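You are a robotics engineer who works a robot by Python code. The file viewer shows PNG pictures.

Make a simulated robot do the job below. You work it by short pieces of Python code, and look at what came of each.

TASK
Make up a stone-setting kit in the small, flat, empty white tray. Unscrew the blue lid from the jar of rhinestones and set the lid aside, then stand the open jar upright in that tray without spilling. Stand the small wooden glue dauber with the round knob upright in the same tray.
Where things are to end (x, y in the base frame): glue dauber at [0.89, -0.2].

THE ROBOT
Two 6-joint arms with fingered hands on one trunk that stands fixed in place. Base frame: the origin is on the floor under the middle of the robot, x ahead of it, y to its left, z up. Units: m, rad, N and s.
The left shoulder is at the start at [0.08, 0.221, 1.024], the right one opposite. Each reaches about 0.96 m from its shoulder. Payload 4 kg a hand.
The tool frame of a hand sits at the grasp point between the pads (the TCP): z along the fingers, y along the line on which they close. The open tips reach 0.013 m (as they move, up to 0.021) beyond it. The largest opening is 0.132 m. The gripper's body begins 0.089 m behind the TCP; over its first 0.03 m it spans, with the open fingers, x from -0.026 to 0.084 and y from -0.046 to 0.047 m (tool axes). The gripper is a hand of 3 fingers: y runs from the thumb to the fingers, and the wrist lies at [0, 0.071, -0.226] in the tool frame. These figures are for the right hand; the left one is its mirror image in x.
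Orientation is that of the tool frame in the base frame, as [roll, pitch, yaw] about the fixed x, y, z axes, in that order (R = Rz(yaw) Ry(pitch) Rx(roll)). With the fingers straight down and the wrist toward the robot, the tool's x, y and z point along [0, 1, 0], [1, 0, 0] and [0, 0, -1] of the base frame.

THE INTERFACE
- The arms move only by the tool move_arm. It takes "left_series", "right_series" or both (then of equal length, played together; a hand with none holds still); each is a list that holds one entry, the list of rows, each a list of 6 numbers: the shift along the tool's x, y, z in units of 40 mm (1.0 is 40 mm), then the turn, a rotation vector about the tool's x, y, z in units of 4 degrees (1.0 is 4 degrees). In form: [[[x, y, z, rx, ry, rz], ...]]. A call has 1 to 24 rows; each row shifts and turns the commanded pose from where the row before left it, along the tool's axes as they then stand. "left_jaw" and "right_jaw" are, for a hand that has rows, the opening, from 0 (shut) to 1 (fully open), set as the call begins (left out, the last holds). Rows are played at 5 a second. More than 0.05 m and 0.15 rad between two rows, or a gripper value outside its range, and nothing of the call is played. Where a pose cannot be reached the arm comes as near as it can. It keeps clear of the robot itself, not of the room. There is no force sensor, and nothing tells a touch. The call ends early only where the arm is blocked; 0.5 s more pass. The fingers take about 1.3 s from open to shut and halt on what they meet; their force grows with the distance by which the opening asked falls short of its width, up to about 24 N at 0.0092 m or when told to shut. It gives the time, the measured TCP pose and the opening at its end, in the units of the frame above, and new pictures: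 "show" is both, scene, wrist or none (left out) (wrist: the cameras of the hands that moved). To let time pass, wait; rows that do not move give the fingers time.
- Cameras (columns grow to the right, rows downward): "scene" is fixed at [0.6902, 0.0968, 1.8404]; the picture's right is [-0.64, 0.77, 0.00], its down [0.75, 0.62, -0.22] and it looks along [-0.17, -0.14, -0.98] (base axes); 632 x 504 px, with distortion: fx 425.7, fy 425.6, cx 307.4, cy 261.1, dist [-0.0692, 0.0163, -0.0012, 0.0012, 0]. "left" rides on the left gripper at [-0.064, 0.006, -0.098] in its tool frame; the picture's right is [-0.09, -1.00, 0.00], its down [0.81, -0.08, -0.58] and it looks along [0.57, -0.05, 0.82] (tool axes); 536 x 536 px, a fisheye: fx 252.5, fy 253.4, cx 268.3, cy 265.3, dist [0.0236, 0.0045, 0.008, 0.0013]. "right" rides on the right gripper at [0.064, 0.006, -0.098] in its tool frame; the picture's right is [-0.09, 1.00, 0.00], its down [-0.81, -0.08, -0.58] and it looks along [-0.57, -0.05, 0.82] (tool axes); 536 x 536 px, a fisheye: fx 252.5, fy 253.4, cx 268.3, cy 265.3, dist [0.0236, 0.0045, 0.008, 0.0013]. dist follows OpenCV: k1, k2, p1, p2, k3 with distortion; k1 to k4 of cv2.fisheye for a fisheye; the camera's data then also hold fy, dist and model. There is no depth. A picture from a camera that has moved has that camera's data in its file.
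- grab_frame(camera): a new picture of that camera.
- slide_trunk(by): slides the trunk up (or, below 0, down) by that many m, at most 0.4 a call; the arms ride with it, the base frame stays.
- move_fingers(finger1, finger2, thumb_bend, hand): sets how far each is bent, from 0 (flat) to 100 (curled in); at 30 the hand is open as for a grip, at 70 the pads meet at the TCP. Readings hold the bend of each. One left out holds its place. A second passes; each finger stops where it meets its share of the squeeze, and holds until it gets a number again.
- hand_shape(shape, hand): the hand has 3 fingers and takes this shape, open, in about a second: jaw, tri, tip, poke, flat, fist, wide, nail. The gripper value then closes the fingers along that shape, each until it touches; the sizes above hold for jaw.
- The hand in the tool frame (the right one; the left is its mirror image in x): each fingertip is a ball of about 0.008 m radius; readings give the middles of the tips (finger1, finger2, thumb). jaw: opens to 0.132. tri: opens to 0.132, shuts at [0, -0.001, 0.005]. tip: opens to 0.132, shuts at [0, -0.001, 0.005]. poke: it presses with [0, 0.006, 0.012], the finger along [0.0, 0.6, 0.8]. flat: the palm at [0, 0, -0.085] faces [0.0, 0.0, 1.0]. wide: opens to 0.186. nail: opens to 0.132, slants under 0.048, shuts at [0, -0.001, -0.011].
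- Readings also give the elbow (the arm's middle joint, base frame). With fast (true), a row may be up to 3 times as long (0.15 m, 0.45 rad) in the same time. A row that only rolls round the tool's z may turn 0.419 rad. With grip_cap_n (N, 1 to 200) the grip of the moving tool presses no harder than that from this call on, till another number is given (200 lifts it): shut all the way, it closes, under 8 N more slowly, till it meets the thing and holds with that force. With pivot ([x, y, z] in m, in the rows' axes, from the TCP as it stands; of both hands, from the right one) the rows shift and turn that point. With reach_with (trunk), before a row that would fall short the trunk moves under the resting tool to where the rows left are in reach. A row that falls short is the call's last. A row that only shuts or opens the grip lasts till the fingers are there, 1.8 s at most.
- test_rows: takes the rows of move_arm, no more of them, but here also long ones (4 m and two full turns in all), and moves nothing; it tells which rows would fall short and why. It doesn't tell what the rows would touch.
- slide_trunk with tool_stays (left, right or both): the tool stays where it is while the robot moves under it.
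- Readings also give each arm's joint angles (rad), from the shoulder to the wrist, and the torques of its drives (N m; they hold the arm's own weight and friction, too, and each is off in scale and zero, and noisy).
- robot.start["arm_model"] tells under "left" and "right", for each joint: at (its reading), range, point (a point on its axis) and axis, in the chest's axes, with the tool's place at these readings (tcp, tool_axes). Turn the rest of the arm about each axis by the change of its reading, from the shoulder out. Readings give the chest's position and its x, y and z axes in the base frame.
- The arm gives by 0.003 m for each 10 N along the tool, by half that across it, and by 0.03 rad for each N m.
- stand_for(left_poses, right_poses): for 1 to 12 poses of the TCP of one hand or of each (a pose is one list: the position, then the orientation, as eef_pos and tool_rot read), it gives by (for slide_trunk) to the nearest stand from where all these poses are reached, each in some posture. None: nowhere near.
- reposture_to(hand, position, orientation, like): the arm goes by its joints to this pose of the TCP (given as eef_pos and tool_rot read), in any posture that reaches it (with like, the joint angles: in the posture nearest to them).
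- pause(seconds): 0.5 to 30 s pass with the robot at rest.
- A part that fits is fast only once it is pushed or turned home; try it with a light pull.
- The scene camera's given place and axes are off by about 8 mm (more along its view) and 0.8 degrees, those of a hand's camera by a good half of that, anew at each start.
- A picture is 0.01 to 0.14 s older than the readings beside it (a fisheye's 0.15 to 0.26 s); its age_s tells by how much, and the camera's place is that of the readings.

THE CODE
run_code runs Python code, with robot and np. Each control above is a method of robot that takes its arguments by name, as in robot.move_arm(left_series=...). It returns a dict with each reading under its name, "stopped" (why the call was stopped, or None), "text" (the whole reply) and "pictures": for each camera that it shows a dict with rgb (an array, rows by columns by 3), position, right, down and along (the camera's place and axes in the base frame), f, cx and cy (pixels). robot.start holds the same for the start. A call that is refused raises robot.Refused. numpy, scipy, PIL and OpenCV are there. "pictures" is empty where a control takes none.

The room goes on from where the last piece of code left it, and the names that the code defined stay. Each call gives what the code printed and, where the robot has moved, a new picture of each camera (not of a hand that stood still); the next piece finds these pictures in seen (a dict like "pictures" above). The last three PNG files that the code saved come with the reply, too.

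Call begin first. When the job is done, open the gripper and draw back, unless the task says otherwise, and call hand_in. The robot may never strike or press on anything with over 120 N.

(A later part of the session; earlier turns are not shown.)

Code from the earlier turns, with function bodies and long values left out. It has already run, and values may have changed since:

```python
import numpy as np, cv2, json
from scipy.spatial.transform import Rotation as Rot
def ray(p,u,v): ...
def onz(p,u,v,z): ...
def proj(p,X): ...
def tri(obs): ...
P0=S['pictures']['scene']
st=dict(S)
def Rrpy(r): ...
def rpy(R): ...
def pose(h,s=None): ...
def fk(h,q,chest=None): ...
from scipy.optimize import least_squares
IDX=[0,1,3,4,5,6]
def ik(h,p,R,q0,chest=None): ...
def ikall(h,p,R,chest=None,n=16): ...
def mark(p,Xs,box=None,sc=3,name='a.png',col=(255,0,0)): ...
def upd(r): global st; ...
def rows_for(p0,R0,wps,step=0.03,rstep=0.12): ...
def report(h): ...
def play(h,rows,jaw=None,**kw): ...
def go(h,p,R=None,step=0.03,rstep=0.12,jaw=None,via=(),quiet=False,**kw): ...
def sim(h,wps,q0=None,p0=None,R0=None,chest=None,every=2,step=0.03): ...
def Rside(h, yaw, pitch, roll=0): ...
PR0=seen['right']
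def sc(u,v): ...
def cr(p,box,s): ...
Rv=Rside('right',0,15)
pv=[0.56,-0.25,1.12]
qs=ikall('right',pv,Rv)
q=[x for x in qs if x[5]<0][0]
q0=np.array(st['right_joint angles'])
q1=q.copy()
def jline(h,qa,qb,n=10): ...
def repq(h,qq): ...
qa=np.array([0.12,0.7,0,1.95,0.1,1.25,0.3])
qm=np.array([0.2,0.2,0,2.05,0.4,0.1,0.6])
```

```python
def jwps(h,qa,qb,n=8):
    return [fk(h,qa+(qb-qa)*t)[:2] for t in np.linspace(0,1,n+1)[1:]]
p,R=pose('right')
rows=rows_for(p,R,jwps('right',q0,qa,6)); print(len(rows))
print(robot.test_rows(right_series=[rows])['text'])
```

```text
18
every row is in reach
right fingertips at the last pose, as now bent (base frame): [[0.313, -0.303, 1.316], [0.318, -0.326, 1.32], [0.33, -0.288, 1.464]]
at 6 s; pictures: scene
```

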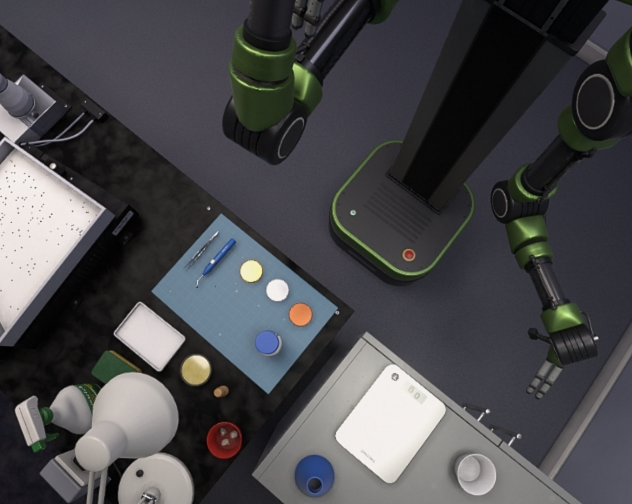

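```python
qb=np.array([0.0,1.1,0,1.7,0.0,1.7,0.15])
qa=np.array([0.15,0.55,0,1.85,0.1,1.1,0.3])
jline('right',q0,qb,4);jline('right',qb,qa,4)
p,R=pose('right')
rows=rows_for(p,R,jwps('right',q0,qb,4)+jwps('right',qb,qa,4)); print(len(rows))
t=robot.test_rows(right_series=[rows[:24]])['text']; print(t)
if 'every row is in reach' in t:
    play('right',rows); report('right')
```

```text
0.0 [-0.09  1.4   2.18 -0.06  2.    0.04] tcp [ 0.274 -0.196  1.345] z [-0. -0. -1.] el [ 0.45 -0.19  1.24] wr [ 0.34 -0.2   1.57]
0.25 [-0.07  1.32  2.06 -0.05  1.93  0.07] tcp [ 0.278 -0.205  1.36 ] z [-0.27 -0.04 -0.96] el [ 0.45 -0.19  1.22] wr [ 0.41 -0.2   1.56]
0.5 [-0.05  1.25  1.94 -0.03  1.85  0.1 ] tcp [ 0.292 -0.214  1.376] z [-0.52 -0.07 -0.85] el [ 0.45 -0.2   1.19] wr [ 0.47 -0.2   1.53]
0.75 [-0.02  1.17  1.82 -0.02  1.78  0.12] tcp [ 0.316 -0.223  1.392] z [-0.73 -0.09 -0.68] el [ 0.44 -0.21  1.16] wr [ 0.53 -0.21  1.49]
1.0 [0.   1.1  1.7  0.   1.7  0.15] tcp [ 0.35  -0.234  1.403] z [-0.88 -0.1  -0.46] el [ 0.43 -0.22  1.14] wr [ 0.58 -0.22  1.45]
0.0 [0.   1.1  1.7  0.   1.7  0.15] tcp [ 0.35  -0.234  1.403] z [-0.88 -0.1  -0.46] el [ 0.43 -0.22  1.14] wr [ 0.58 -0.22  1.45]
0.25 [0.04 0.96 1.74 0.02 1.55 0.19] tcp [ 0.355 -0.253  1.399] z [-0.97 -0.1  -0.22] el [ 0.41 -0.23  1.09] wr [ 0.59 -0.24  1.38]
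0.5 [0.08 0.82 1.78 0.05 1.4  0.22] tcp [ 0.365 -0.274  1.394] z [-0.99 -0.11  0.02] el [ 0.38 -0.24  1.05] wr [ 0.59 -0.26  1.32]
0.75 [0.11 0.69 1.81 0.08 1.25 0.26] tcp [ 0.382 -0.296  1.385] z [-0.96 -0.13  0.26] el [ 0.35 -0.25  1.01] wr [ 0.58 -0.28  1.26]
1.0 [0.15 0.55 1.85 0.1  1.1  0.3 ] tcp [ 0.402 -0.319  1.37 ] z [-0.86 -0.16  0.49] el [ 0.31 -0.25  0.97] wr [ 0.56 -0.29  1.2 ]
24
every row is in reach
right fingertips at the last pose, as now bent (base frame): [[0.359, -0.318, 1.307], [0.364, -0.342, 1.308], [0.432, -0.311, 1.438]]
right p [ 0.4006 -0.3198  1.3699] rpy [-1.067  0.039  1.777] gap 0.1318 q [0.152 0.546 0.    1.861 0.103 1.1   0.3  ] elbow [ 0.3032 -0.2551  0.9746] chest 1.2717
at 12 s; pictures: scene, right
```

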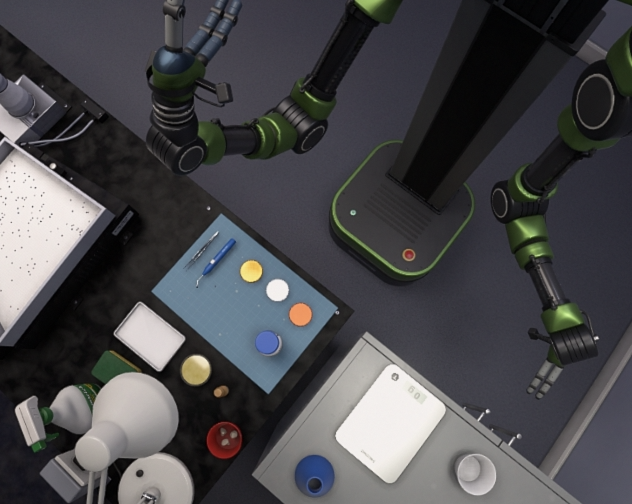

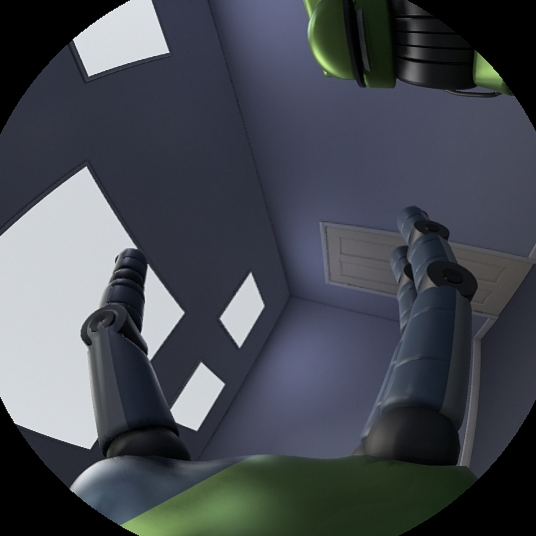

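```python
for qq in (qm,q1):
    if not repq('right',qq): break
```

```text
right p [ 0.5735 -0.4065  1.2821] rpy [-0.211 -0.663  2.177] gap 0.1318 q [0.202 0.195 0.    2.054 0.386 0.099 0.611] elbow [ 0.1871 -0.2451  0.9114] chest 1.2704
right p [ 0.5578 -0.2505  1.1182] rpy [ 3.14  -1.309  0.006] gap 0.1318 q [ 0.375  0.091  0.     2.519  1.059 -1.511  1.271] elbow [ 0.1453 -0.2494  0.9017] chest 1.2704
at 17 s; pictures: scene, right
```

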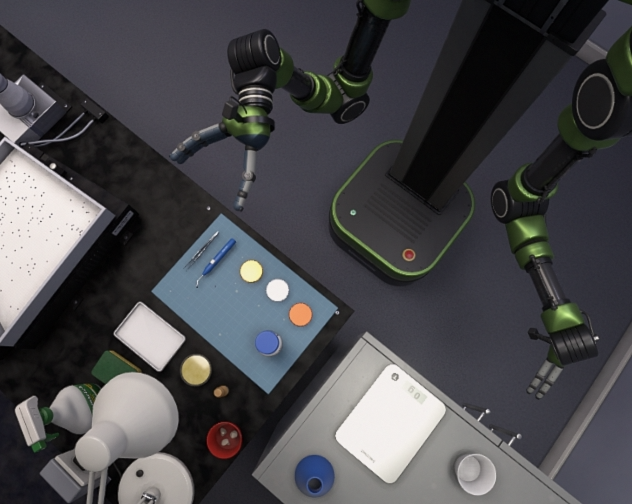

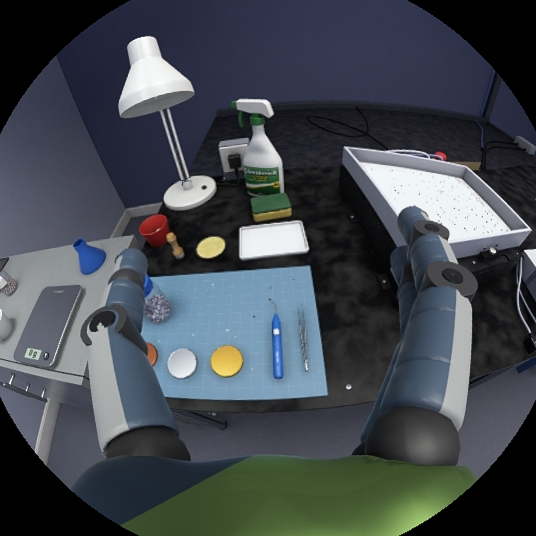

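```python
V={}
def snap(name,cam='right',wait=0.5):
    if wait: upd(robot.pause(seconds=wait))
    r=robot.grab_frame(camera=cam); V[name]=r['pictures'][cam]; return V[name]
snap('r1')
go('right',[0.62,-0.2,0.98],Rside('right',5,10)); snap('r2')
go('right',[0.58,-0.04,0.98],Rside('right',10,10)); snap('r3')
mark(V['r1'],None,(90,20,330,400),3,'a.png')
mark(V['r2'],None,(60,0,400,400),3,'b.png')
mark(V['r3'],None,(100,0,440,400),3,'c.png')
```

```text
right p [ 0.6266 -0.1992  0.9811] rpy [-3.141 -1.396  0.081] gap 0.1318 q [ 0.202 -0.061  0.     2.115  1.15  -1.138  0.731] elbow [ 0.0957 -0.2246  0.8959] chest 1.2704
  err [0.0066 0.0008 0.0011] [ 0.0046  0.0155 -0.3256]
right p [ 0.5773 -0.0399  0.9805] rpy [ 3.142 -1.392  0.169] gap 0.1318 q [-0.248 -0.162  0.     2.217  0.871 -0.866  0.932] elbow [ 0.0593 -0.2249  0.8977] chest 1.2718
  err [-0.0027  0.0001  0.0005] [-0.0377  0.2414 -0.294 ]
at 22 s; pictures: scene, right, a.png, b.png, c.png
```

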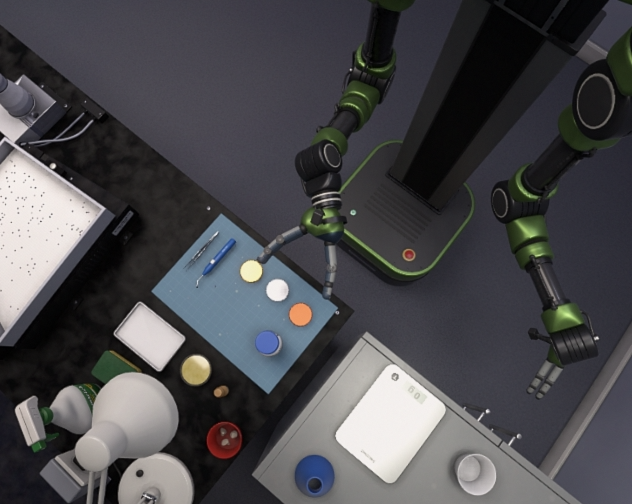

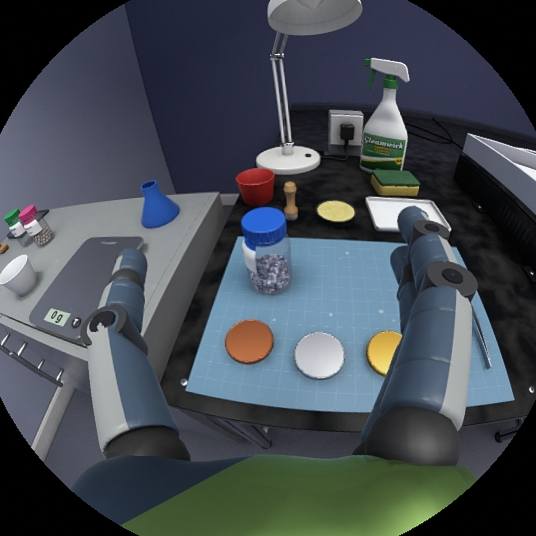

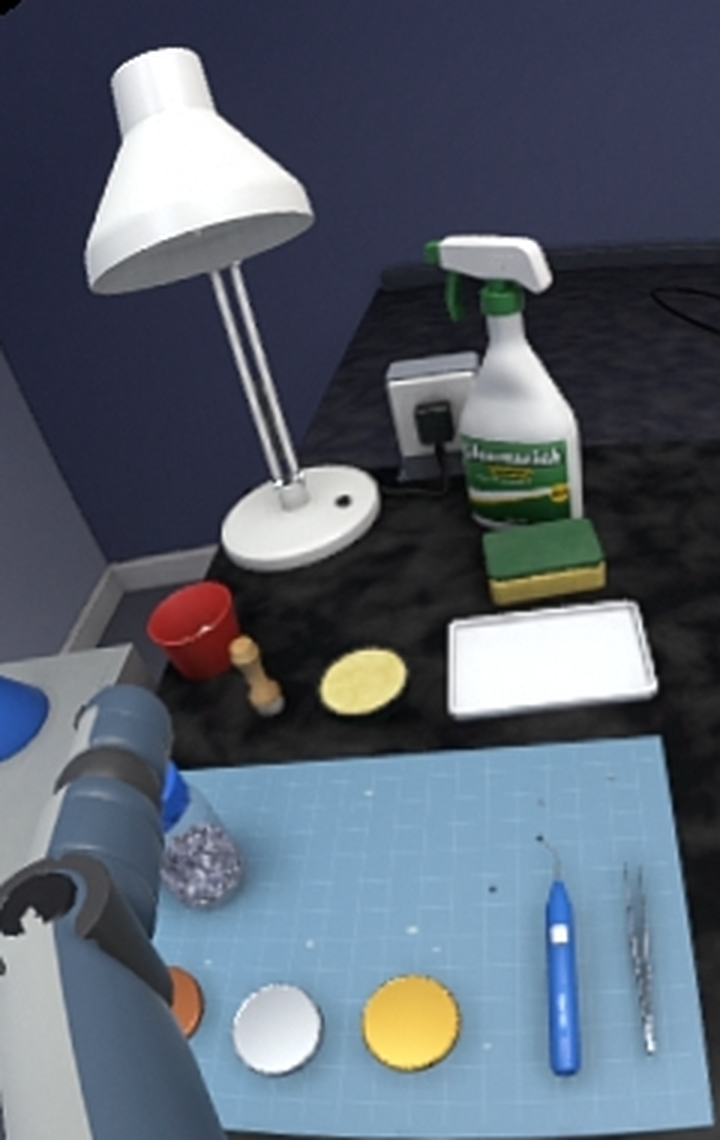

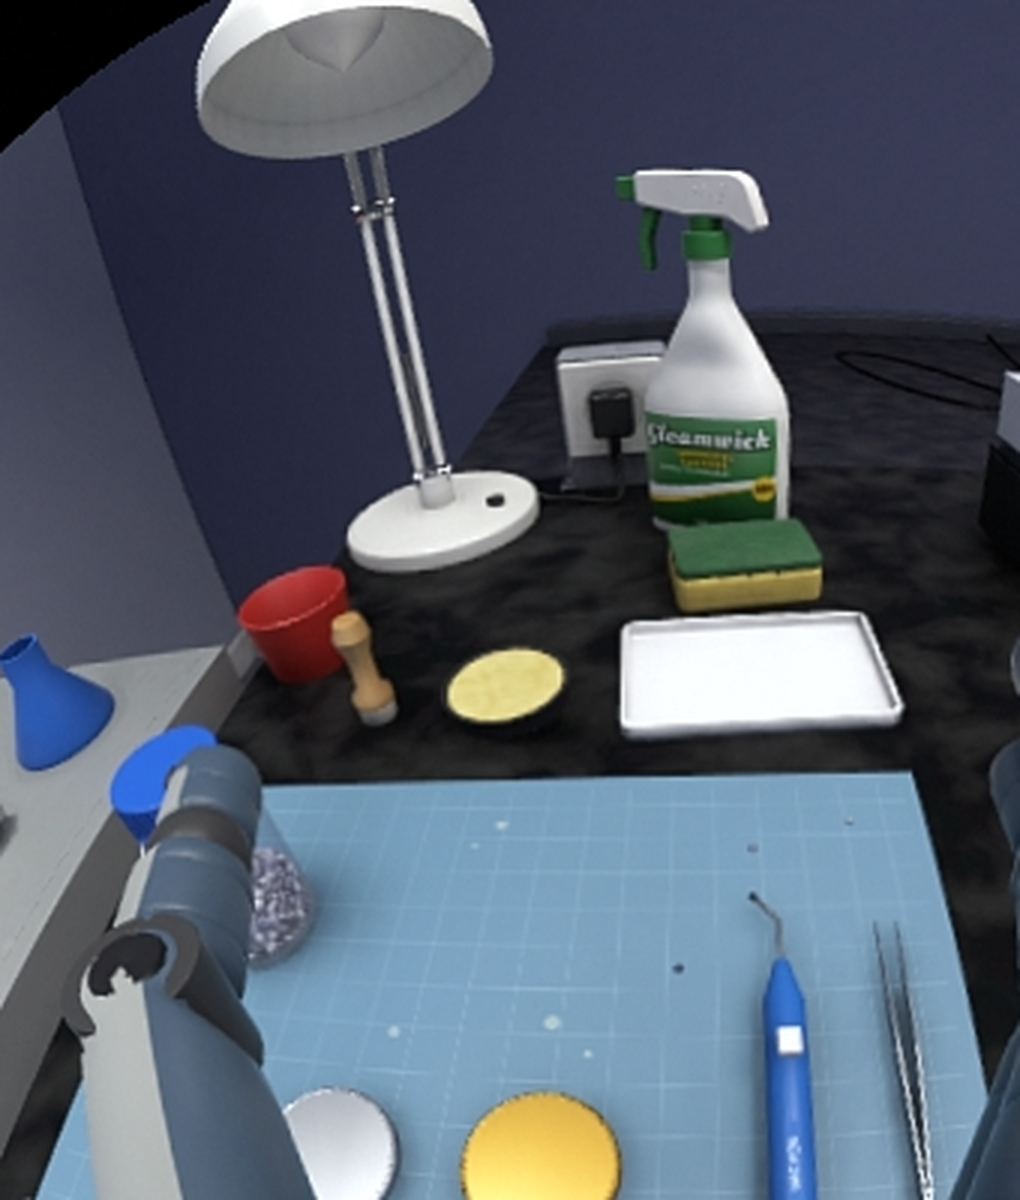

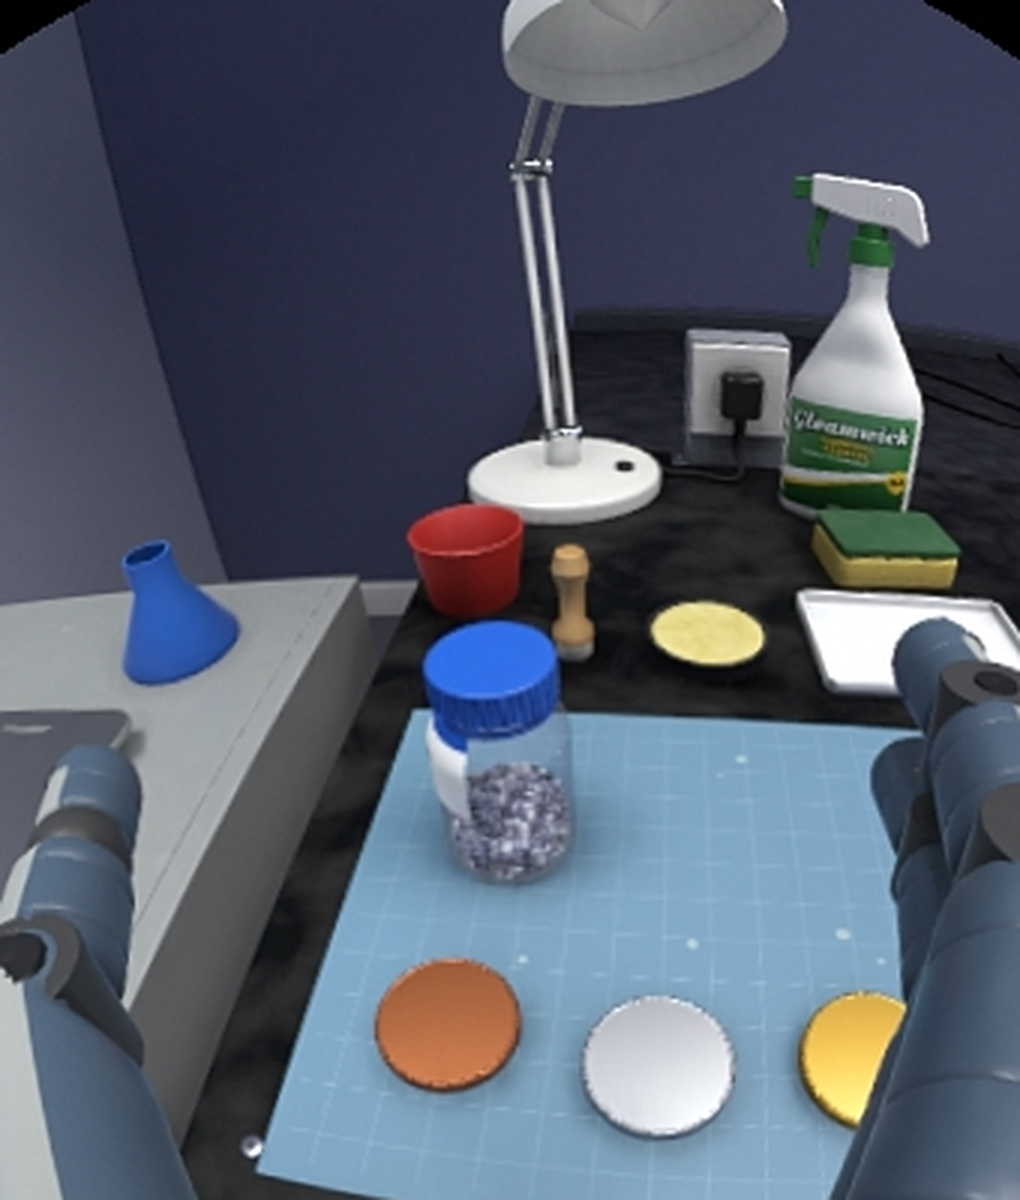

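```python
V['s']=P0; V['r0']=PR0
cam_of=lambda n:{'s':'scene','r':'right','l':'left'}[n[0]]
CR={'s':((80,190),4),'r0':((350,0),6),'r1':((90,20),3),'r2':((60,0),3),'r3':((100,0),3)}
def px(n,u,v): b,s=CR[n]; return (b[0]+(u+.5)/s-.5,b[1]+(v+.5)/s-.5)
OB={'matC':{'s':(753,817),'r0':(690,270),'r3':(412,709)},
'matD':{'s':(286,405),'r1':(662,736),'r2':(911,771)},
'matB':{'s':(1033,471),'r0':(154,174),'r3':(257,1172)},
'matA':{'s':(566,94),'r1':(714,1125)},
's1':{'s':(560,578),'r0':(613,650),'r1':(368,793),'r2':(502,825),'r3':(741,759)},
's2':{'s':(627,405),'r0':(419,706),'r1':(412,930),'r2':(552,1022),'r3':(843,934)},
's3':{'s':(715,463),'r0':(411,558),'r1':(310,944),'r2':(394,1031),'r3':(692,944)},
's4':{'s':(816,518),'r0':(388,399),'r1':(207,962),'r3':(522,960)},
's5':{'s':(622,373),'r1':(437,949),'r2':(588,1054),'r3':(880,961)},
'dark':{'s':(541,385),'r1':(492,889),'r2':(678,968)},
'lampbtn':{'s':(239,1133),'r1':(343,500),'r2':(495,499),'r3':(625,466)},
'penbtn':{'s':(529,286),'r1':(559,933),'r2':(790,1039)},
'knob':{'s':(551,813),'r1':(241,645),'r2':(347,620),'r3':(569,550)},
'lid':{'s':(748,608),'r0':(665,369),'r3':(490,659)},
'trayNR':{'s':(240,448),'r1':(656,690),'r2':(901,712)},
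'trayNL':{'s':(421,594),'r1':(451,714),'r2':(623,728),'r3':(828,684)},
'trayFL':{'s':(318,724),'r1':(450,622),'r2':(624,623),'r3':(799,593)},
'trayFR':{'s':(136,573),'r1':(637,602),'r2':(862,613)},
'dish':{'s':(463,720),'r0':(786,651),'r1':(364,681),'r2':(506,685),'r3':(708,633)},
'orange':{'s':(882,498),'r0':(322,331),'r3':(448,1022)},
}
OBS={k:{n:px(n,*uv) for n,uv in d.items()} for k,d in OB.items()}
CAL={'scene':np.zeros(6),'right':np.zeros(6),'left':np.zeros(6)}
def fix(p,cam,c=None):
    c=CAL[cam] if c is None else c
    B=np.array([p['right'],p['down'],p['along']]).T
    B=Rot.from_matrix(B).as_matrix()
    B2=B@Rot.from_rotvec(c[3:]).as_matrix(); q=dict(p)
    q['position']=np.array(p['position'])+B@c[:3]; q['right'],q['down'],q['along']=B2.T
    return q
def F(n): return fix(V[n],cam_of(n))
FLAT=['matA','matB','matC','matD','s1','s2','s3','s4','s5']
def bundle(verbose=True):
    names=list(OBS); X0=np.array([tri([(F(n),*uv) for n,uv in OBS[k].items()])[0] for k in names])
    def res(x):
        cal={'scene':x[:6],'right':x[6:12],'left':x[12:18]}; X=x[19:].reshape(-1,3); r=[]
        C={n:fix(V[n],cam_of(n),cal[cam_of(n)]) for n in set(n for d in OBS.values() for n in d)}
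        for k,Xk in zip(names,X):
            for n,uv in OBS[k].items(): r+=list((proj(C[n],Xk)[0]-uv)/0.6)
            if k in FLAT: r.append((Xk[2]-x[18])/0.0005)
        r+=list(x[:3]/0.007)+list(x[3:6]/0.01)+list(x[6:9]/0.003)+list(x[9:12]/0.006)+list(x[12:15]/0.003)+list(x[15:18]/0.006)
        return np.array(r)
    s=least_squares(res,np.r_[CAL['scene'],CAL['right'],CAL['left'],0.787,X0.ravel()],loss='soft_l1')
    CAL['scene'],CAL['right'],CAL['left']=s.x[:6],s.x[6:12],s.x[12:18]
    P=dict(zip(names,s.x[19:].reshape(-1,3)))
    print(CAL,'zmat',s.x[18],'rms',np.sqrt(np.mean(s.fun**2)))
    if verbose:
        for k in names: print(k,P[k],{n:np.round(proj(F(n),P[k])[0]-uv,1).tolist() for n,uv in OBS[k].items()})
    return P
PT=bundle()
```

```text
{'scene': array([-0.0012, -0.0027,  0.0079,  0.0052, -0.0049,  0.0025]), 'right': array([-0.0003,  0.0008, -0.0007,  0.0002,  0.0034, -0.0019]), 'left': array([-0., -0., -0.,  0., -0.,  0.])} zmat 0.8005867125197453 rms 0.32911846844323767
matC [0.8123 0.0692 0.8006] {'s': [0.2, 0.0], 'r0': [-0.1, -0.1], 'r3': [0.2, -0.1]}
matD [ 0.8129 -0.3144  0.8006] {'s': [-0.3, 0.1], 'r1': [-0.3, -0.1], 'r2': [0.1, 0.3]}
matB [0.5502 0.0671 0.8006] {'s': [-0.5, -0.0], 'r0': [-0.1, -0.0], 'r3': [-0.1, 0.0]}
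matA [ 0.5504 -0.3142  0.8006] {'s': [0.0, 0.0], 'r1': [0.0, 0.0]}
s1 [ 0.7811 -0.1111  0.8006] {'s': [0.0, -0.0], 'r0': [0.1, -0.0], 'r1': [0.4, -0.1], 'r2': [-0.1, 0.0], 'r3': [-0.1, 0.1]}
s2 [ 0.6762 -0.1496  0.8006] {'s': [0.0, 0.0], 'r0': [0.0, 0.2], 'r1': [0.2, 0.0], 'r2': [-0.0, 0.1], 'r3': [-0.2, -0.1]}
s3 [ 0.6683 -0.0846  0.8005] {'s': [0.1, -0.2], 'r0': [0.1, 0.2], 'r1': [0.0, -0.0], 'r2': [-0.1, 0.1], 'r3': [-0.0, -0.2]}
s4 [ 0.6549 -0.0157  0.8006] {'s': [-0.1, -0.1], 'r0': [0.0, -0.2], 'r1': [0.2, 0.2], 'r3': [-0.1, -0.1]}
s5 [ 0.6631 -0.165   0.8005] {'s': [0.1, 0.1], 'r1': [-0.1, 0.0], 'r2': [-0.0, -0.0], 'r3': [0.2, -0.0]}
dark [ 0.7006 -0.1982  0.8029] {'s': [0.2, 0.0], 'r1': [0.1, 0.0], 'r2': [0.0, -0.1]}
lampbtn [ 1.1289 -0.0409  0.8224] {'s': [-0.1, -0.1], 'r1': [0.0, 0.1], 'r2': [0.1, 0.2], 'r3': [-0.3, -0.2]}
penbtn [ 0.6591 -0.2389  0.8225] {'s': [0.5, 0.1], 'r1': [0.2, 0.2], 'r2': [0.1, -0.2]}
knob [ 0.8743 -0.0166  0.8665] {'s': [-0.0, -0.1], 'r1': [-0.0, -0.5], 'r2': [-0.2, -0.1], 'r3': [0.1, 0.6]}
lid [ 0.7189 -0.0022  0.9017] {'s': [-0.2, -0.0], 'r0': [-0.0, -0.2], 'r3': [0.0, -0.0]}
trayNR [ 0.8486 -0.3146  0.8098] {'s': [-0.2, -0.2], 'r1': [-0.2, -0.2], 'r2': [-0.0, 0.2]}
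trayNL [ 0.8419 -0.1669  0.8073] {'s': [0.3, 0.5], 'r1': [0.0, -0.1], 'r2': [-0.1, 0.4], 'r3': [0.5, -0.3]}
trayFL [ 0.9361 -0.162   0.8124] {'s': [0.2, 0.0], 'r1': [0.2, 0.0], 'r2': [0.2, 0.3], 'r3': [-0.1, -0.7]}
trayFR [ 0.9446 -0.3105  0.8113] {'s': [-0.2, -0.1], 'r1': [-0.7, -0.1], 'r2': [0.2, 0.2]}
dish [ 0.8787 -0.0976  0.812 ] {'s': [0.1, -0.0], 'r0': [0.1, 0.4], 'r1': [-0.1, -0.1], 'r2': [-0.0, -0.1], 'r3': [-0.1, 0.2]}
orange [0.6208 0.0077 0.8054] {'s': [-0.2, -0.0], 'r0': [-0.0, 0.0], 'r3': [-0.1, 0.0]}
at 22 s; pictures: none, as the robot has not moved
```

```python
def circ(c,r,n=60,nrm=None):
    t=np.linspace(0,2*np.pi,n,endpoint=False); P=np.stack([np.cos(t),np.sin(t),0*t],1)*r
    if nrm is not None:
        nrm=np.array(nrm)/np.linalg.norm(nrm); a=np.cross([0,0,1],nrm); 
        P=Rot.from_rotvec(a/max(np.linalg.norm(a),1e-9)*np.arccos(nrm[2])).apply(P)
    return P+np.array(c)
rim={'r1':[(90,286),(150,285),(250,258),(313,216),(260,213),(180,236)],'r2':[(198,98),(230,147),(300,158),(400,138),(470,95),(492,55),(400,6),(270,25)],'r3':[(504,48),(540,94),(620,105),(720,87),(787,28)]}
def resl(x):
    C=circ(x[:3],x[3],720,[x[4],x[5],1]); r=[]
    for n,l in rim.items():
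        uv=proj(F(n),C)
        for a in l: r.append(np.min(np.linalg.norm(uv-px(n,*a),axis=1)))
    return r
s=least_squares(resl,[0.95,-0.07,1.13,0.07,0,0],diff_step=1e-3); print(s.x,np.round(s.fun,1))
C=circ(s.x[:3],s.x[3],60,[s.x[4],s.x[5],1]); print(C.min(0),C.max(0))
print('cab',tri([(F('s'),*px('s',688,1139)),(F('r1'),*px('r1',132,646)),(F('r2'),*px('r2',226,647)),(F('r3'),*px('r3',358,577))]))
print('funnel',tri([(F('s'),*px('s',939,1180)),(F('r2'),*px('r2',16,647)),(F('r3'),*px('r3',147,552))]))
print('cup',tri([(F('s'),*px('s',578,1000)),(F('r1'),*px('r1',192,612)),(F('r2'),*px('r2',295,598)),(F('r3'),*px('r3',466,532))]))
go('right',[0.60,-0.045,0.90],Rside('right',20,10)); snap('r4')
mark(V['r4'],None,(170,90,400,350),5,'a.png')
```

```text
[ 0.9308 -0.0814  1.1254  0.1196  0.      0.    ] [ 0.6  9.6 10.3  3.8  1.   1.7  0.5  1.7  6.3  6.3  3.2  9.6  9.9 13.6  4.1  2.9  6.5  0.5  3. ]
[ 0.8112 -0.201   1.1254] [1.0504 0.0381 1.1254]
cab (array([0.9737, 0.1555, 0.7962]), [0.0005493832622457246, 0.0011761617951337566, 0.001159535474749862, 0.001039478434519294])
funnel (array([0.8833, 0.2648, 0.8763]), [0.0011330084935573651, 0.0002044695577263541, 0.0009628222369732058])
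cup (array([0.9452, 0.0583, 0.8458]), [0.0014765322110502001, 0.0012219012519639092, 0.0009716435392756448, 0.0007255095105156048])
right p [ 0.6002 -0.0485  0.8999] rpy [-3.131 -1.399  0.343] gap 0.1318 q [-0.084 -0.113  0.     1.923  1.269 -1.035  0.473] elbow [ 0.0755 -0.2208  0.8962] chest 1.2718
  err [ 0.0002 -0.0035 -0.0001] [ 0.1516 -0.112   0.2503]
at 24 s; pictures: scene, right, a.png
```

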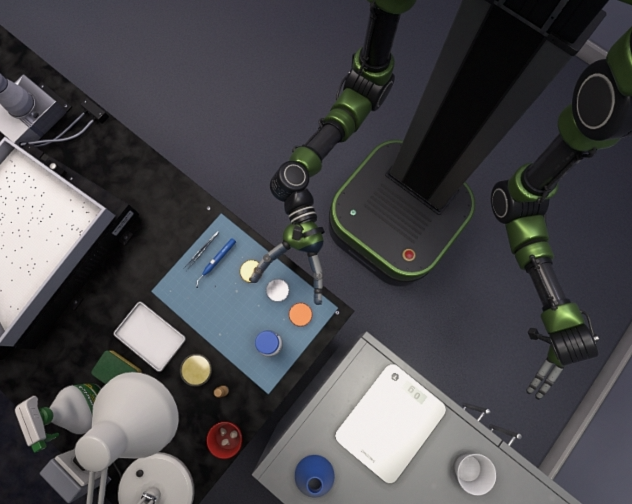

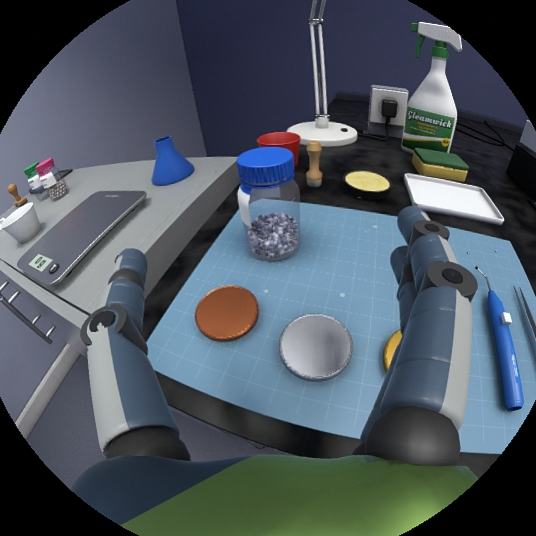

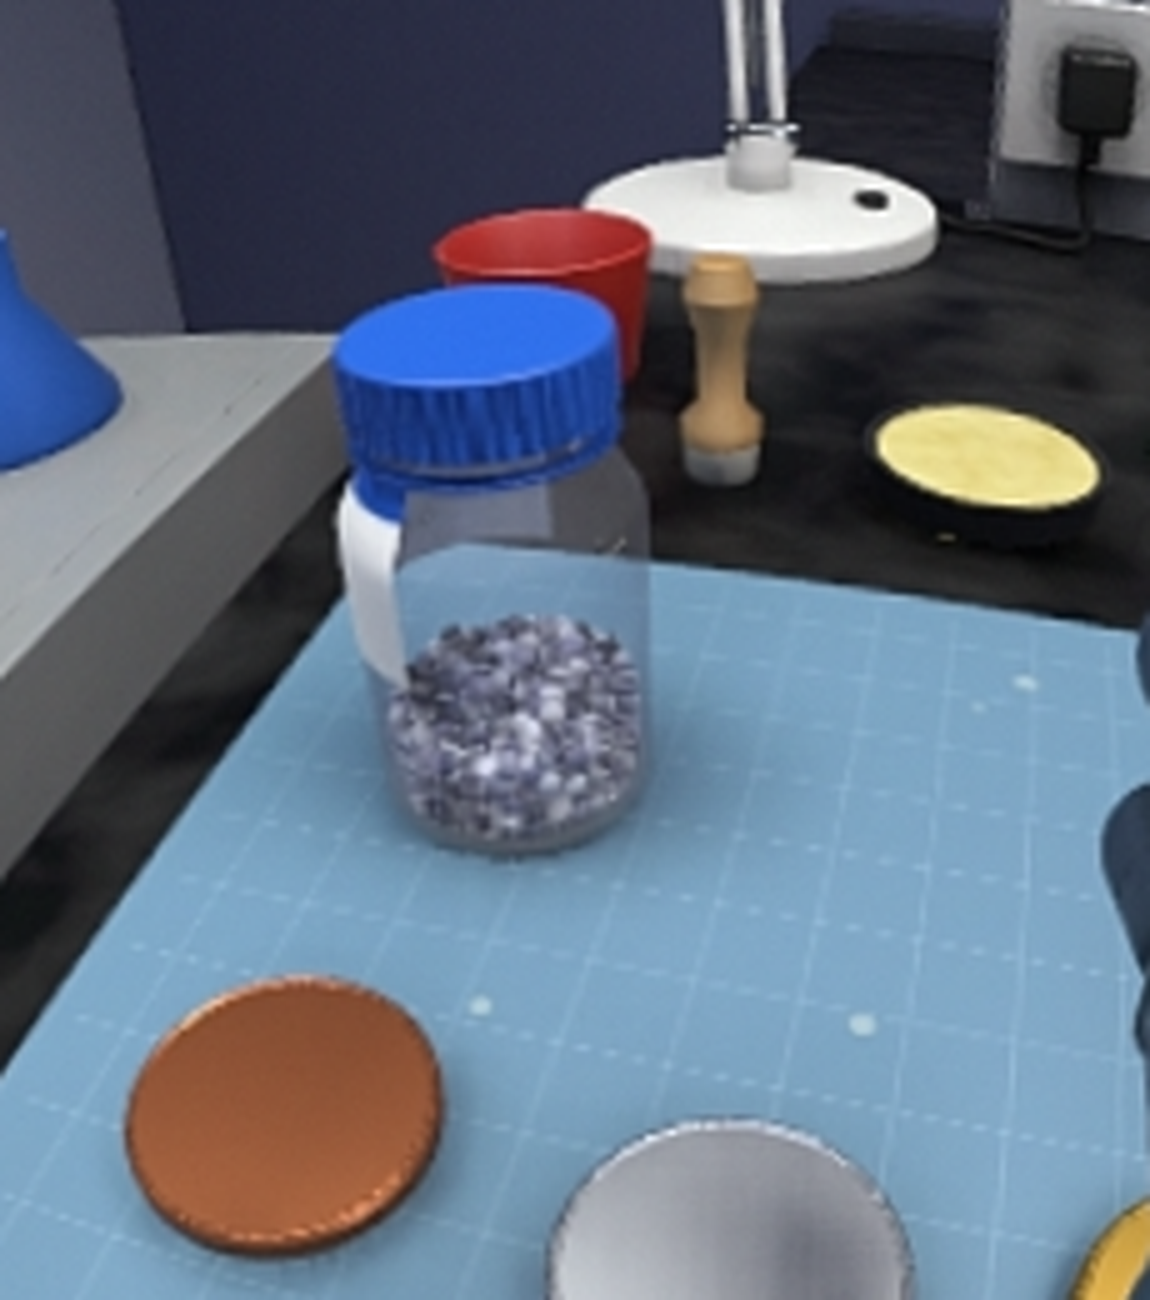

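```python
CR['r4']=((170,90),5)
def dcurve(uv,a):
    A=uv;B=np.roll(uv,-1,0);d=B-A;t=np.clip(((a-A)*d).sum(1)/(d*d).sum(1),0,1)
    return np.min(np.linalg.norm(A+d*t[:,None]-a,axis=1))
def fitc(obs,x0,tilt=False,fixed={}):
    x0=np.array(x0,float); free=[i for i in range(len(x0)) if i not in fixed]
    def full(y):
        x=x0.copy(); x[free]=y
        for i,v in fixed.items(): x[i]=v
        return x
    def res(y):
        x=full(y); C=circ(x[:3],x[3],180,[x[4],x[5],1] if tilt else None); r=[]
        for n,l in obs.items():
            uv=proj(F(n),C)
            for a in l: r.append(dcurve(uv,np.array(px(n,*a))))
        return r
    s=least_squares(res,x0[free],x_scale=0.01); print(full(s.x),np.round(s.fun,1)); return full(s.x)
x=fitc(rim,[0.95,-0.07,1.13,0.07,0.2,0.1],True)
C=circ(x[:3],x[3],60,[x[4],x[5],1]); print('lamp rim',C.min(0),C.max(0))
lidtop={'r4':[(335,355),(360,378),(420,388),(500,381),(570,361),(615,328),(590,298),(520,284),(440,290),(370,314)],
'r3':[(425,668),(450,693),(490,697),(530,683),(556,655),(535,628),(495,621),(450,634)],
's':[(701,608),(748,561),(796,608),(748,656)]}
L=fitc(lidtop,[0.719,-0.002,0.902,0.026])
fitc({'r4':[(352,450),(400,463),(460,467),(540,455),(600,432)]},[*L[:2],0.885,L[3]],fixed={0:L[0],1:L[1],3:L[3]})
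fitc({'r4':[(420,833),(470,853),(520,857),(590,840),(630,808)]},[*L[:2],0.802,0.027],fixed={0:L[0],1:L[1],2:0.802})
X=np.vstack([circ([L[0],L[1],z],r,40) for z,r in [(L[2],L[3]),(0.883,L[3]),(0.868,0.029),(0.81,0.029)]])
mark(F('r4'),X,(220,130,320,280),8,'a.png')
```

```text
[ 0.9252 -0.064   1.1305  0.0679  0.3465  0.1179] [0.5 0.2 0.7 0.4 0.2 1.  0.5 0.2 0.6 0.4 1.1 0.4 0.5 0.8 0.8 0.5 0.  0.  0.2]
lamp rim [ 0.8611 -0.1314  1.1071] [0.9894 0.0034 1.1538]
[ 0.7193 -0.0029  0.9032  0.0246] [1.2 0.1 0.2 0.1 0.3 0.9 0.6 0.5 0.3 0.4 0.5 0.8 0.4 0.8 0.7 0.8 0.4 0.5 0.3 0.1 1.2 0.6]
[ 0.7193 -0.0029  0.8885  0.0246] [0.6 0.4 0.3 0.2 0.7]
[ 0.7193 -0.0029  0.802   0.0275] [0.4 0.5 0.2 0.4 0.7]
at 24 s; pictures: a.png
```

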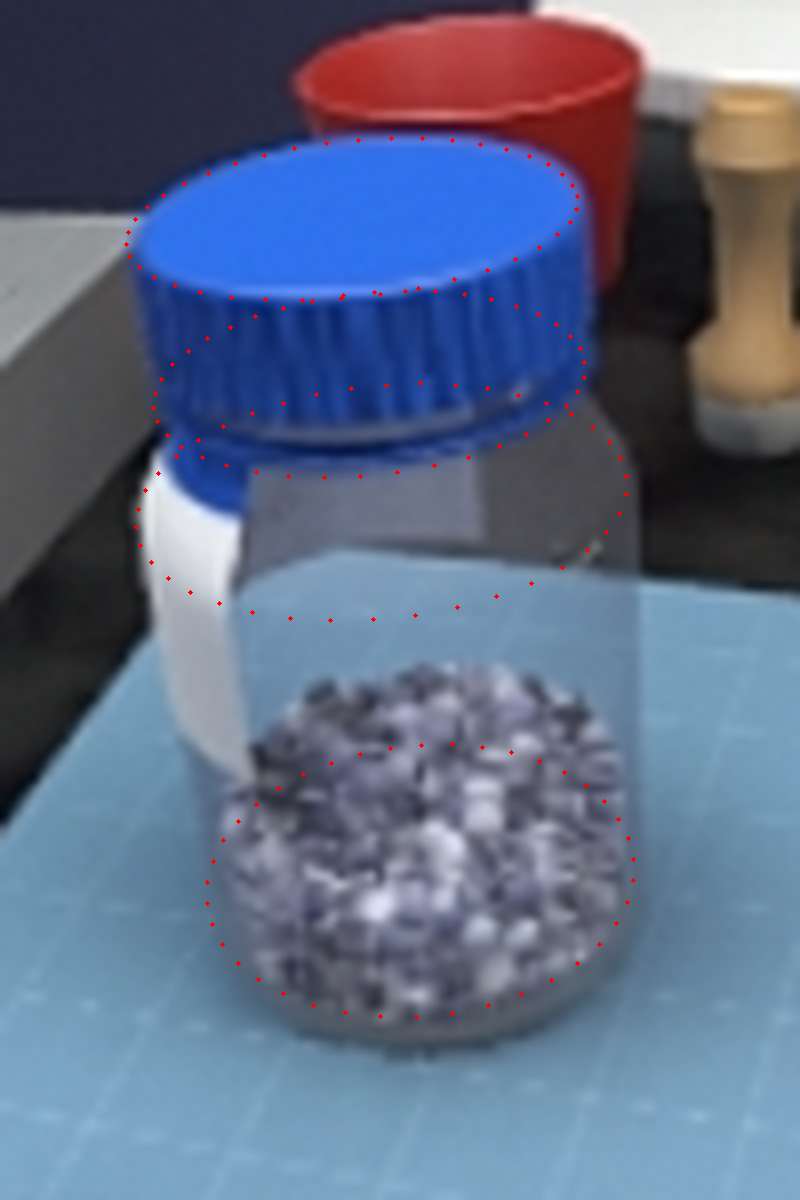

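```python
J=np.array([0.7193,-0.0035])
def Rdown(a):
    a=np.radians(a); y=np.array([np.cos(a),np.sin(a),0]); z=np.array([0,0,-1.]); return np.array([np.cross(y,z),y,z]).T
ch=np.array(st['chest position'])
for dz in (0,0.1):
  print('dz',dz)
  for a in range(30,331,30):
    qs=ikall('left',[*J,0.90],Rdown(a),ch+[0,0,dz],n=8)
    print(a,[np.round(q[IDX],2).tolist() for q in qs if q[5]<0], [np.round(fk('left',q,ch+[0,0,dz])[2][[3,5]],2).tolist() for q in qs[:1]])
upd(robot.move_arm(right_series=[[[0]*6]*5],right_jaw=0.46)); print(st['right_fingertips'],st['right_bend'],st['right_finger_gap'])
snap('s1','scene'); mark(V['s1'],None,(230,160,360,330),7,'a.png')
```

```text
dz 0
30 [] []
60 [[-0.24, 1.09, 0.56, 0.69, -1.82, 1.41]] [[[0.42, 0.14, 1.13], [0.75, 0.06, 1.13]]]
90 [[-0.24, 0.91, 0.94, 0.68, -1.63, 1.92]] [[[0.39, 0.15, 1.07], [0.72, 0.07, 1.13]]]
120 [[-0.26, 0.79, 1.15, 0.48, -1.43, 2.42]] [[[0.36, 0.14, 1.04], [0.68, 0.06, 1.13]]]
150 [[-0.32, 0.74, 1.25, 0.14, -1.31, 2.95]] [[[0.35, 0.13, 1.02], [0.66, 0.03, 1.13]]]
180 [[-0.38, 0.75, 1.23, -0.25, -1.33, -2.79]] [[[0.34, 0.12, 1.02], [0.65, -0.0, 1.13]]]
210 [[-0.42, 0.82, 1.1, -0.55, -1.48, -2.27]] [[[0.35, 0.1, 1.04], [0.66, -0.04, 1.13]]]
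240 [[-0.44, 0.95, 0.85, -0.7, -1.69, -1.78]] [[[0.38, 0.08, 1.08], [0.68, -0.06, 1.13]]]
270 [[-0.43, 1.21, 0.33, -0.65, -1.82, -1.21]] [[[0.41, 0.07, 1.17], [0.72, -0.07, 1.13]]]
300 [] []
330 [] []
dz 0.1
30 [] []
60 [] []
90 [[-0.24, 0.9, 0.66, 0.69, -1.41, 1.75]] [[[0.39, 0.15, 1.17], [0.72, 0.07, 1.13]]]
120 [[-0.26, 0.74, 0.95, 0.51, -1.2, 2.29]] [[[0.35, 0.15, 1.12], [0.68, 0.06, 1.13]]]
150 [[-0.32, 0.68, 1.06, 0.15, -1.06, 2.91]] [[[0.33, 0.14, 1.1], [0.66, 0.03, 1.13]]]
180 [[-0.38, 0.69, 1.04, -0.27, -1.09, -2.72]] [[[0.33, 0.12, 1.11], [0.65, -0.0, 1.13]]]
210 [[-0.42, 0.78, 0.89, -0.58, -1.26, -2.13]] [[[0.34, 0.1, 1.13], [0.66, -0.04, 1.13]]]
240 [[-0.44, 0.97, 0.52, -0.7, -1.45, -1.58]] [[[0.38, 0.08, 1.19], [0.68, -0.06, 1.13]]]
270 [] []
300 [] []
330 [] []
[[0.0123, 0.0381, 0.0053], [-0.0126, 0.0381, 0.0054], [0.0002, -0.0402, 0.0038]] [52.0, 52.0, 51.0] 0.0609
at 27 s; pictures: scene, right, a.png
```

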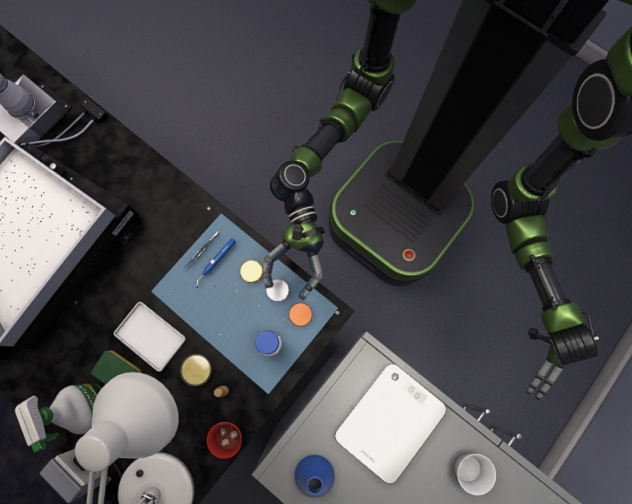

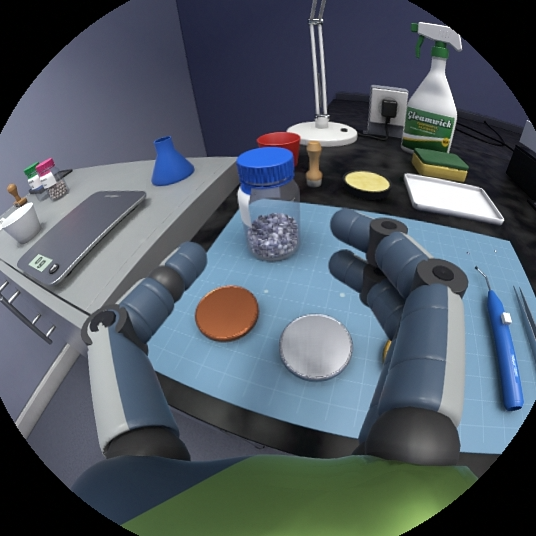

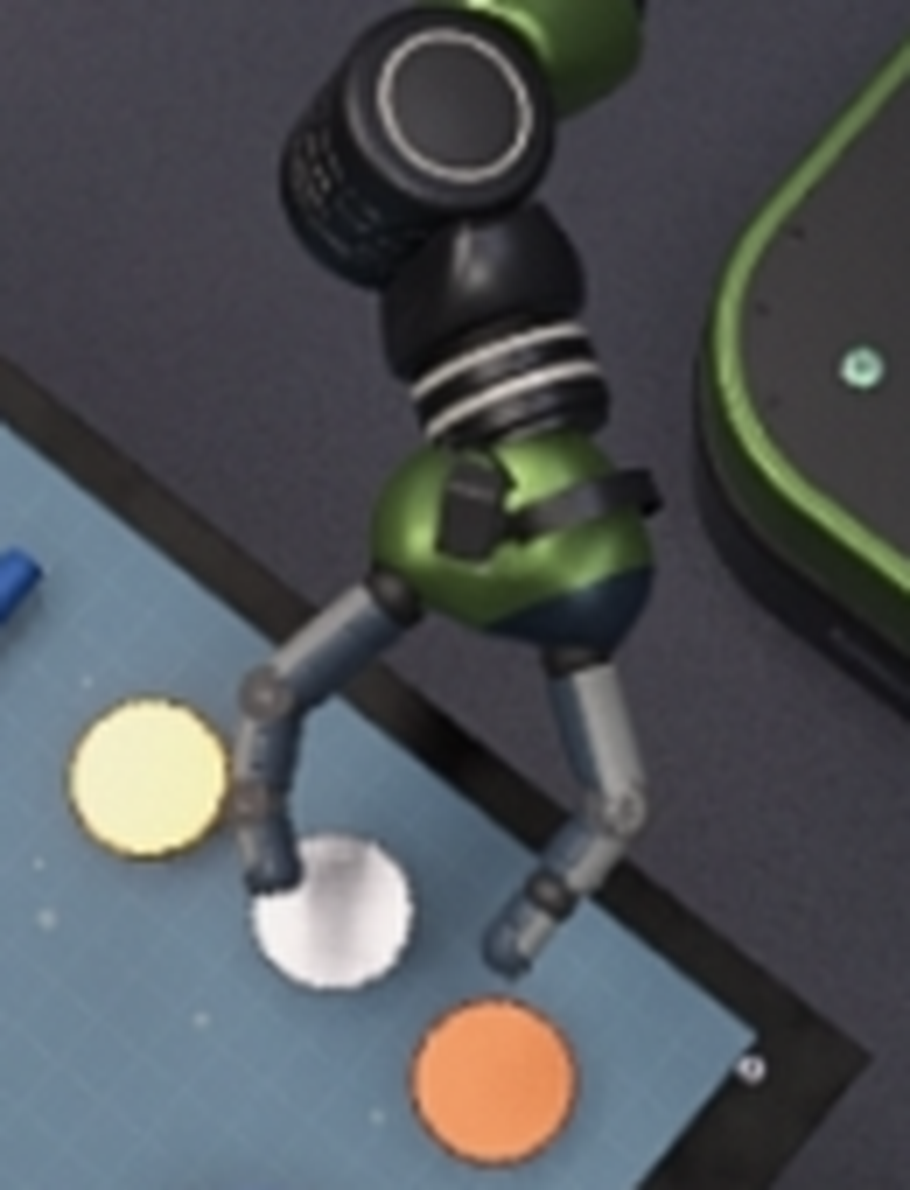

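```python
print('wall',onz(F('s'),545,470,0.05),onz(F('s'),628,345,0.05))
ql0=np.array(st['left_joint angles'])
qlA=np.array([0.75,0.15,0,2.2,-0.1,-1.7,0.3])
pB=[0.55,0.25,1.0]; qlB=[q for q in ikall('left',pB,Rdown(120)) if q[5]<0][0]
qlA2=np.array([0.55,0.35,0,2.1,0.3,-1.8,1.6])
print(qlB)
for a,b in [(ql0,qlA),(qlA,qlA2),(qlA2,qlB)]: jline('left',a,b,4); print()
```

```text
wall [0.4363 1.0962 0.05  ] [-0.2035  1.108   0.05  ]
Traceback (most recent call last):
  File "code19", line 5, in <module>
    pB=[0.55,0.25,1.0]; qlB=[q for q in ikall('left',pB,Rdown(120)) if q[5]<0][0]
                            ~~~~~~~~~~~~~~~~~~~~~~~~~~~~~~~~~~~~~~~~~~~~~~~~~~^^^
IndexError: list index out of range
at 27 s; pictures: none, as the robot has not moved
```

```python
for pB in ([0.55,0.25,0.95],[0.65,0.15,0.97],[0.72,0.0,0.96],[0.72,0.0,1.0]):
  for a in (60,90,120,145):
    print(pB,a,[np.round(q[IDX],2).tolist() for q in ikall('left',pB,Rdown(a),n=8) if q[5]<0])
```

```text
[0.55, 0.25, 0.95] 60 []
[0.55, 0.25, 0.95] 90 []
[0.55, 0.25, 0.95] 120 []
[0.55, 0.25, 0.95] 145 [[0.17, 0.37, 2.08, 0.49, -1.87, 2.65]]
[0.65, 0.15, 0.97] 60 []
[0.65, 0.15, 0.97] 90 []
[0.65, 0.15, 0.97] 120 [[-0.02, 0.64, 1.66, 0.61, -1.84, 2.42]]
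[0.65, 0.15, 0.97] 145 [[-0.06, 0.6, 1.75, 0.35, -1.72, 2.75]]
[0.72, 0.0, 0.96] 60 [[-0.23, 1.11, 0.7, 0.72, -1.94, 1.51]]
[0.72, 0.0, 0.96] 90 [[-0.23, 0.96, 1.02, 0.69, -1.74, 2.0]]
[0.72, 0.0, 0.96] 120 [[-0.26, 0.85, 1.22, 0.47, -1.54, 2.47]]
[0.72, 0.0, 0.96] 145 [[-0.3, 0.81, 1.31, 0.2, -1.44, 2.88]]
[0.72, 0.0, 1.0] 60 [[-0.23, 1.15, 0.74, 0.74, -2.0, 1.56]]
[0.72, 0.0, 1.0] 90 [[-0.23, 1.0, 1.04, 0.7, -1.79, 2.05]]
[0.72, 0.0, 1.0] 120 [[-0.26, 0.91, 1.24, 0.47, -1.61, 2.5]]
[0.72, 0.0, 1.0] 145 [[-0.3, 0.86, 1.33, 0.2, -1.52, 2.89]]
at 27 s; pictures: none, as the robot has not moved
```

```python
qlB=np.array([0.12,0.6,0,1.75,0.55,-1.6,2.3])
for a,b in [(ql0,qlA),(qlA,qlA2),(qlA2,qlB)]: jline('left',a,b,4); print()
p,R=pose('left')
rows=rows_for(p,R,jwps('left',ql0,qlA,3)+jwps('left',qlA,qlA2,3)+jwps('left',qlA2,qlB,3)); print(len(rows))
print(robot.test_rows(left_series=[rows[:24]])['text'])
```

```text
Traceback (most recent call last):
  File "code21", line 3, in <module>
    for a,b in [(ql0,qlA),(qlA,qlA2),(qlA2,qlB)]: jline('left',a,b,4); print()
                               ^^^^
NameError: name 'qlA2' is not defined
at 27 s; pictures: none, as the robot has not moved
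```

```python
qlA2=np.array([0.55,0.35,0,2.1,0.3,-1.6,1.6])
qlA=np.array([0.75,0.15,0,2.2,-0.1,-1.6,0.3])
for a,b in [(ql0,qlA),(qlA,qlA2),(qlA2,qlB)]: jline('left',a,b,4); print()
p,R=pose('left')
rows=rows_for(p,R,jwps('left',ql0,qlA,3)+jwps('left',qlA,qlA2,3)+jwps('left',qlA2,qlB,3)); print(len(rows))
print(robot.test_rows(left_series=[rows[:24]])['text'])
```

```text
0.0 [ 0.85 -0.04  1.86 -0.49 -1.8  -0.85] tcp [0.327 0.576 0.722] z [ 0.33  0.34 -0.88] el [0.09 0.24 0.9 ] wr [0.32 0.49 0.94]
0.25 [ 0.83  0.01  1.95 -0.4  -1.75 -0.56] tcp [0.381 0.613 0.791] z [ 0.47  0.53 -0.7 ] el [0.11 0.25 0.9 ] wr [0.33 0.49 0.99]
0.5 [ 0.8   0.06  2.03 -0.3  -1.7  -0.27] tcp [0.422 0.637 0.869] z [ 0.55  0.68 -0.49] el [0.12 0.26 0.9 ] wr [0.34 0.49 1.04]
0.75 [ 0.78  0.1   2.12 -0.2  -1.65  0.01] tcp [0.45  0.648 0.948] z [ 0.56  0.78 -0.29] el [0.13 0.27 0.9 ] wr [0.35 0.48 1.08]
1.0 [ 0.75  0.15  2.2  -0.1  -1.6   0.3 ] tcp [0.466 0.648 1.022] z [ 0.52  0.85 -0.13] el [0.15 0.29 0.91] wr [0.35 0.47 1.12]

0.0 [ 0.75  0.15  2.2  -0.1  -1.6   0.3 ] tcp [0.466 0.648 1.022] z [ 0.52  0.85 -0.13] el [0.15 0.29 0.91] wr [0.35 0.47 1.12]
0.25 [ 0.7   0.2   2.18  0.   -1.6   0.62] tcp [0.49  0.637 1.028] z [ 0.45  0.87 -0.18] el [0.16 0.29 0.91] wr [0.37 0.46 1.13]
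0.5 [ 0.65  0.25  2.15  0.1  -1.6   0.95] tcp [0.515 0.617 1.026] z [ 0.41  0.86 -0.3 ] el [0.18 0.3  0.92] wr [0.39 0.46 1.14]
0.75 [ 0.6   0.3   2.12  0.2  -1.6   1.28] tcp [0.542 0.588 1.021] z [ 0.38  0.81 -0.45] el [0.2  0.3  0.92] wr [0.41 0.45 1.16]
1.0 [ 0.55  0.35  2.1   0.3  -1.6   1.6 ] tcp [0.568 0.547 1.015] z [ 0.38  0.69 -0.62] el [0.22 0.31 0.93] wr [0.43 0.44 1.17]

0.0 [ 0.55  0.35  2.1   0.3  -1.6   1.6 ] tcp [0.568 0.547 1.015] z [ 0.38  0.69 -0.62] el [0.22 0.31 0.93] wr [0.43 0.44 1.17]
0.25 [ 0.44  0.41  2.01  0.36 -1.6   1.78] tcp [0.619 0.483 1.004] z [ 0.41  0.55 -0.73] el [0.25 0.3  0.94] wr [0.48 0.41 1.18]
0.5 [ 0.34  0.48  1.92  0.43 -1.6   1.95] tcp [0.659 0.41  0.996] z [ 0.41  0.39 -0.82] el [0.27 0.29 0.96] wr [0.52 0.37 1.18]
0.75 [ 0.23  0.54  1.84  0.49 -1.6   2.12] tcp [0.687 0.328 0.992] z [ 0.38  0.22 -0.9 ] el [0.3  0.27 0.97] wr [0.56 0.33 1.19]
1.0 [ 0.12  0.6   1.75  0.55 -1.6   2.3 ] tcp [0.702 0.241 0.994] z [ 0.3   0.05 -0.95] el [0.32 0.25 0.98] wr [0.59 0.28 1.2 ]

37
every row is in reach
left fingertips at the last pose, as now bent (base frame): [[0.515, 0.613, 1.048], [0.501, 0.606, 1.03], [0.613, 0.516, 0.99]]
at 27 s; pictures: scene
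```

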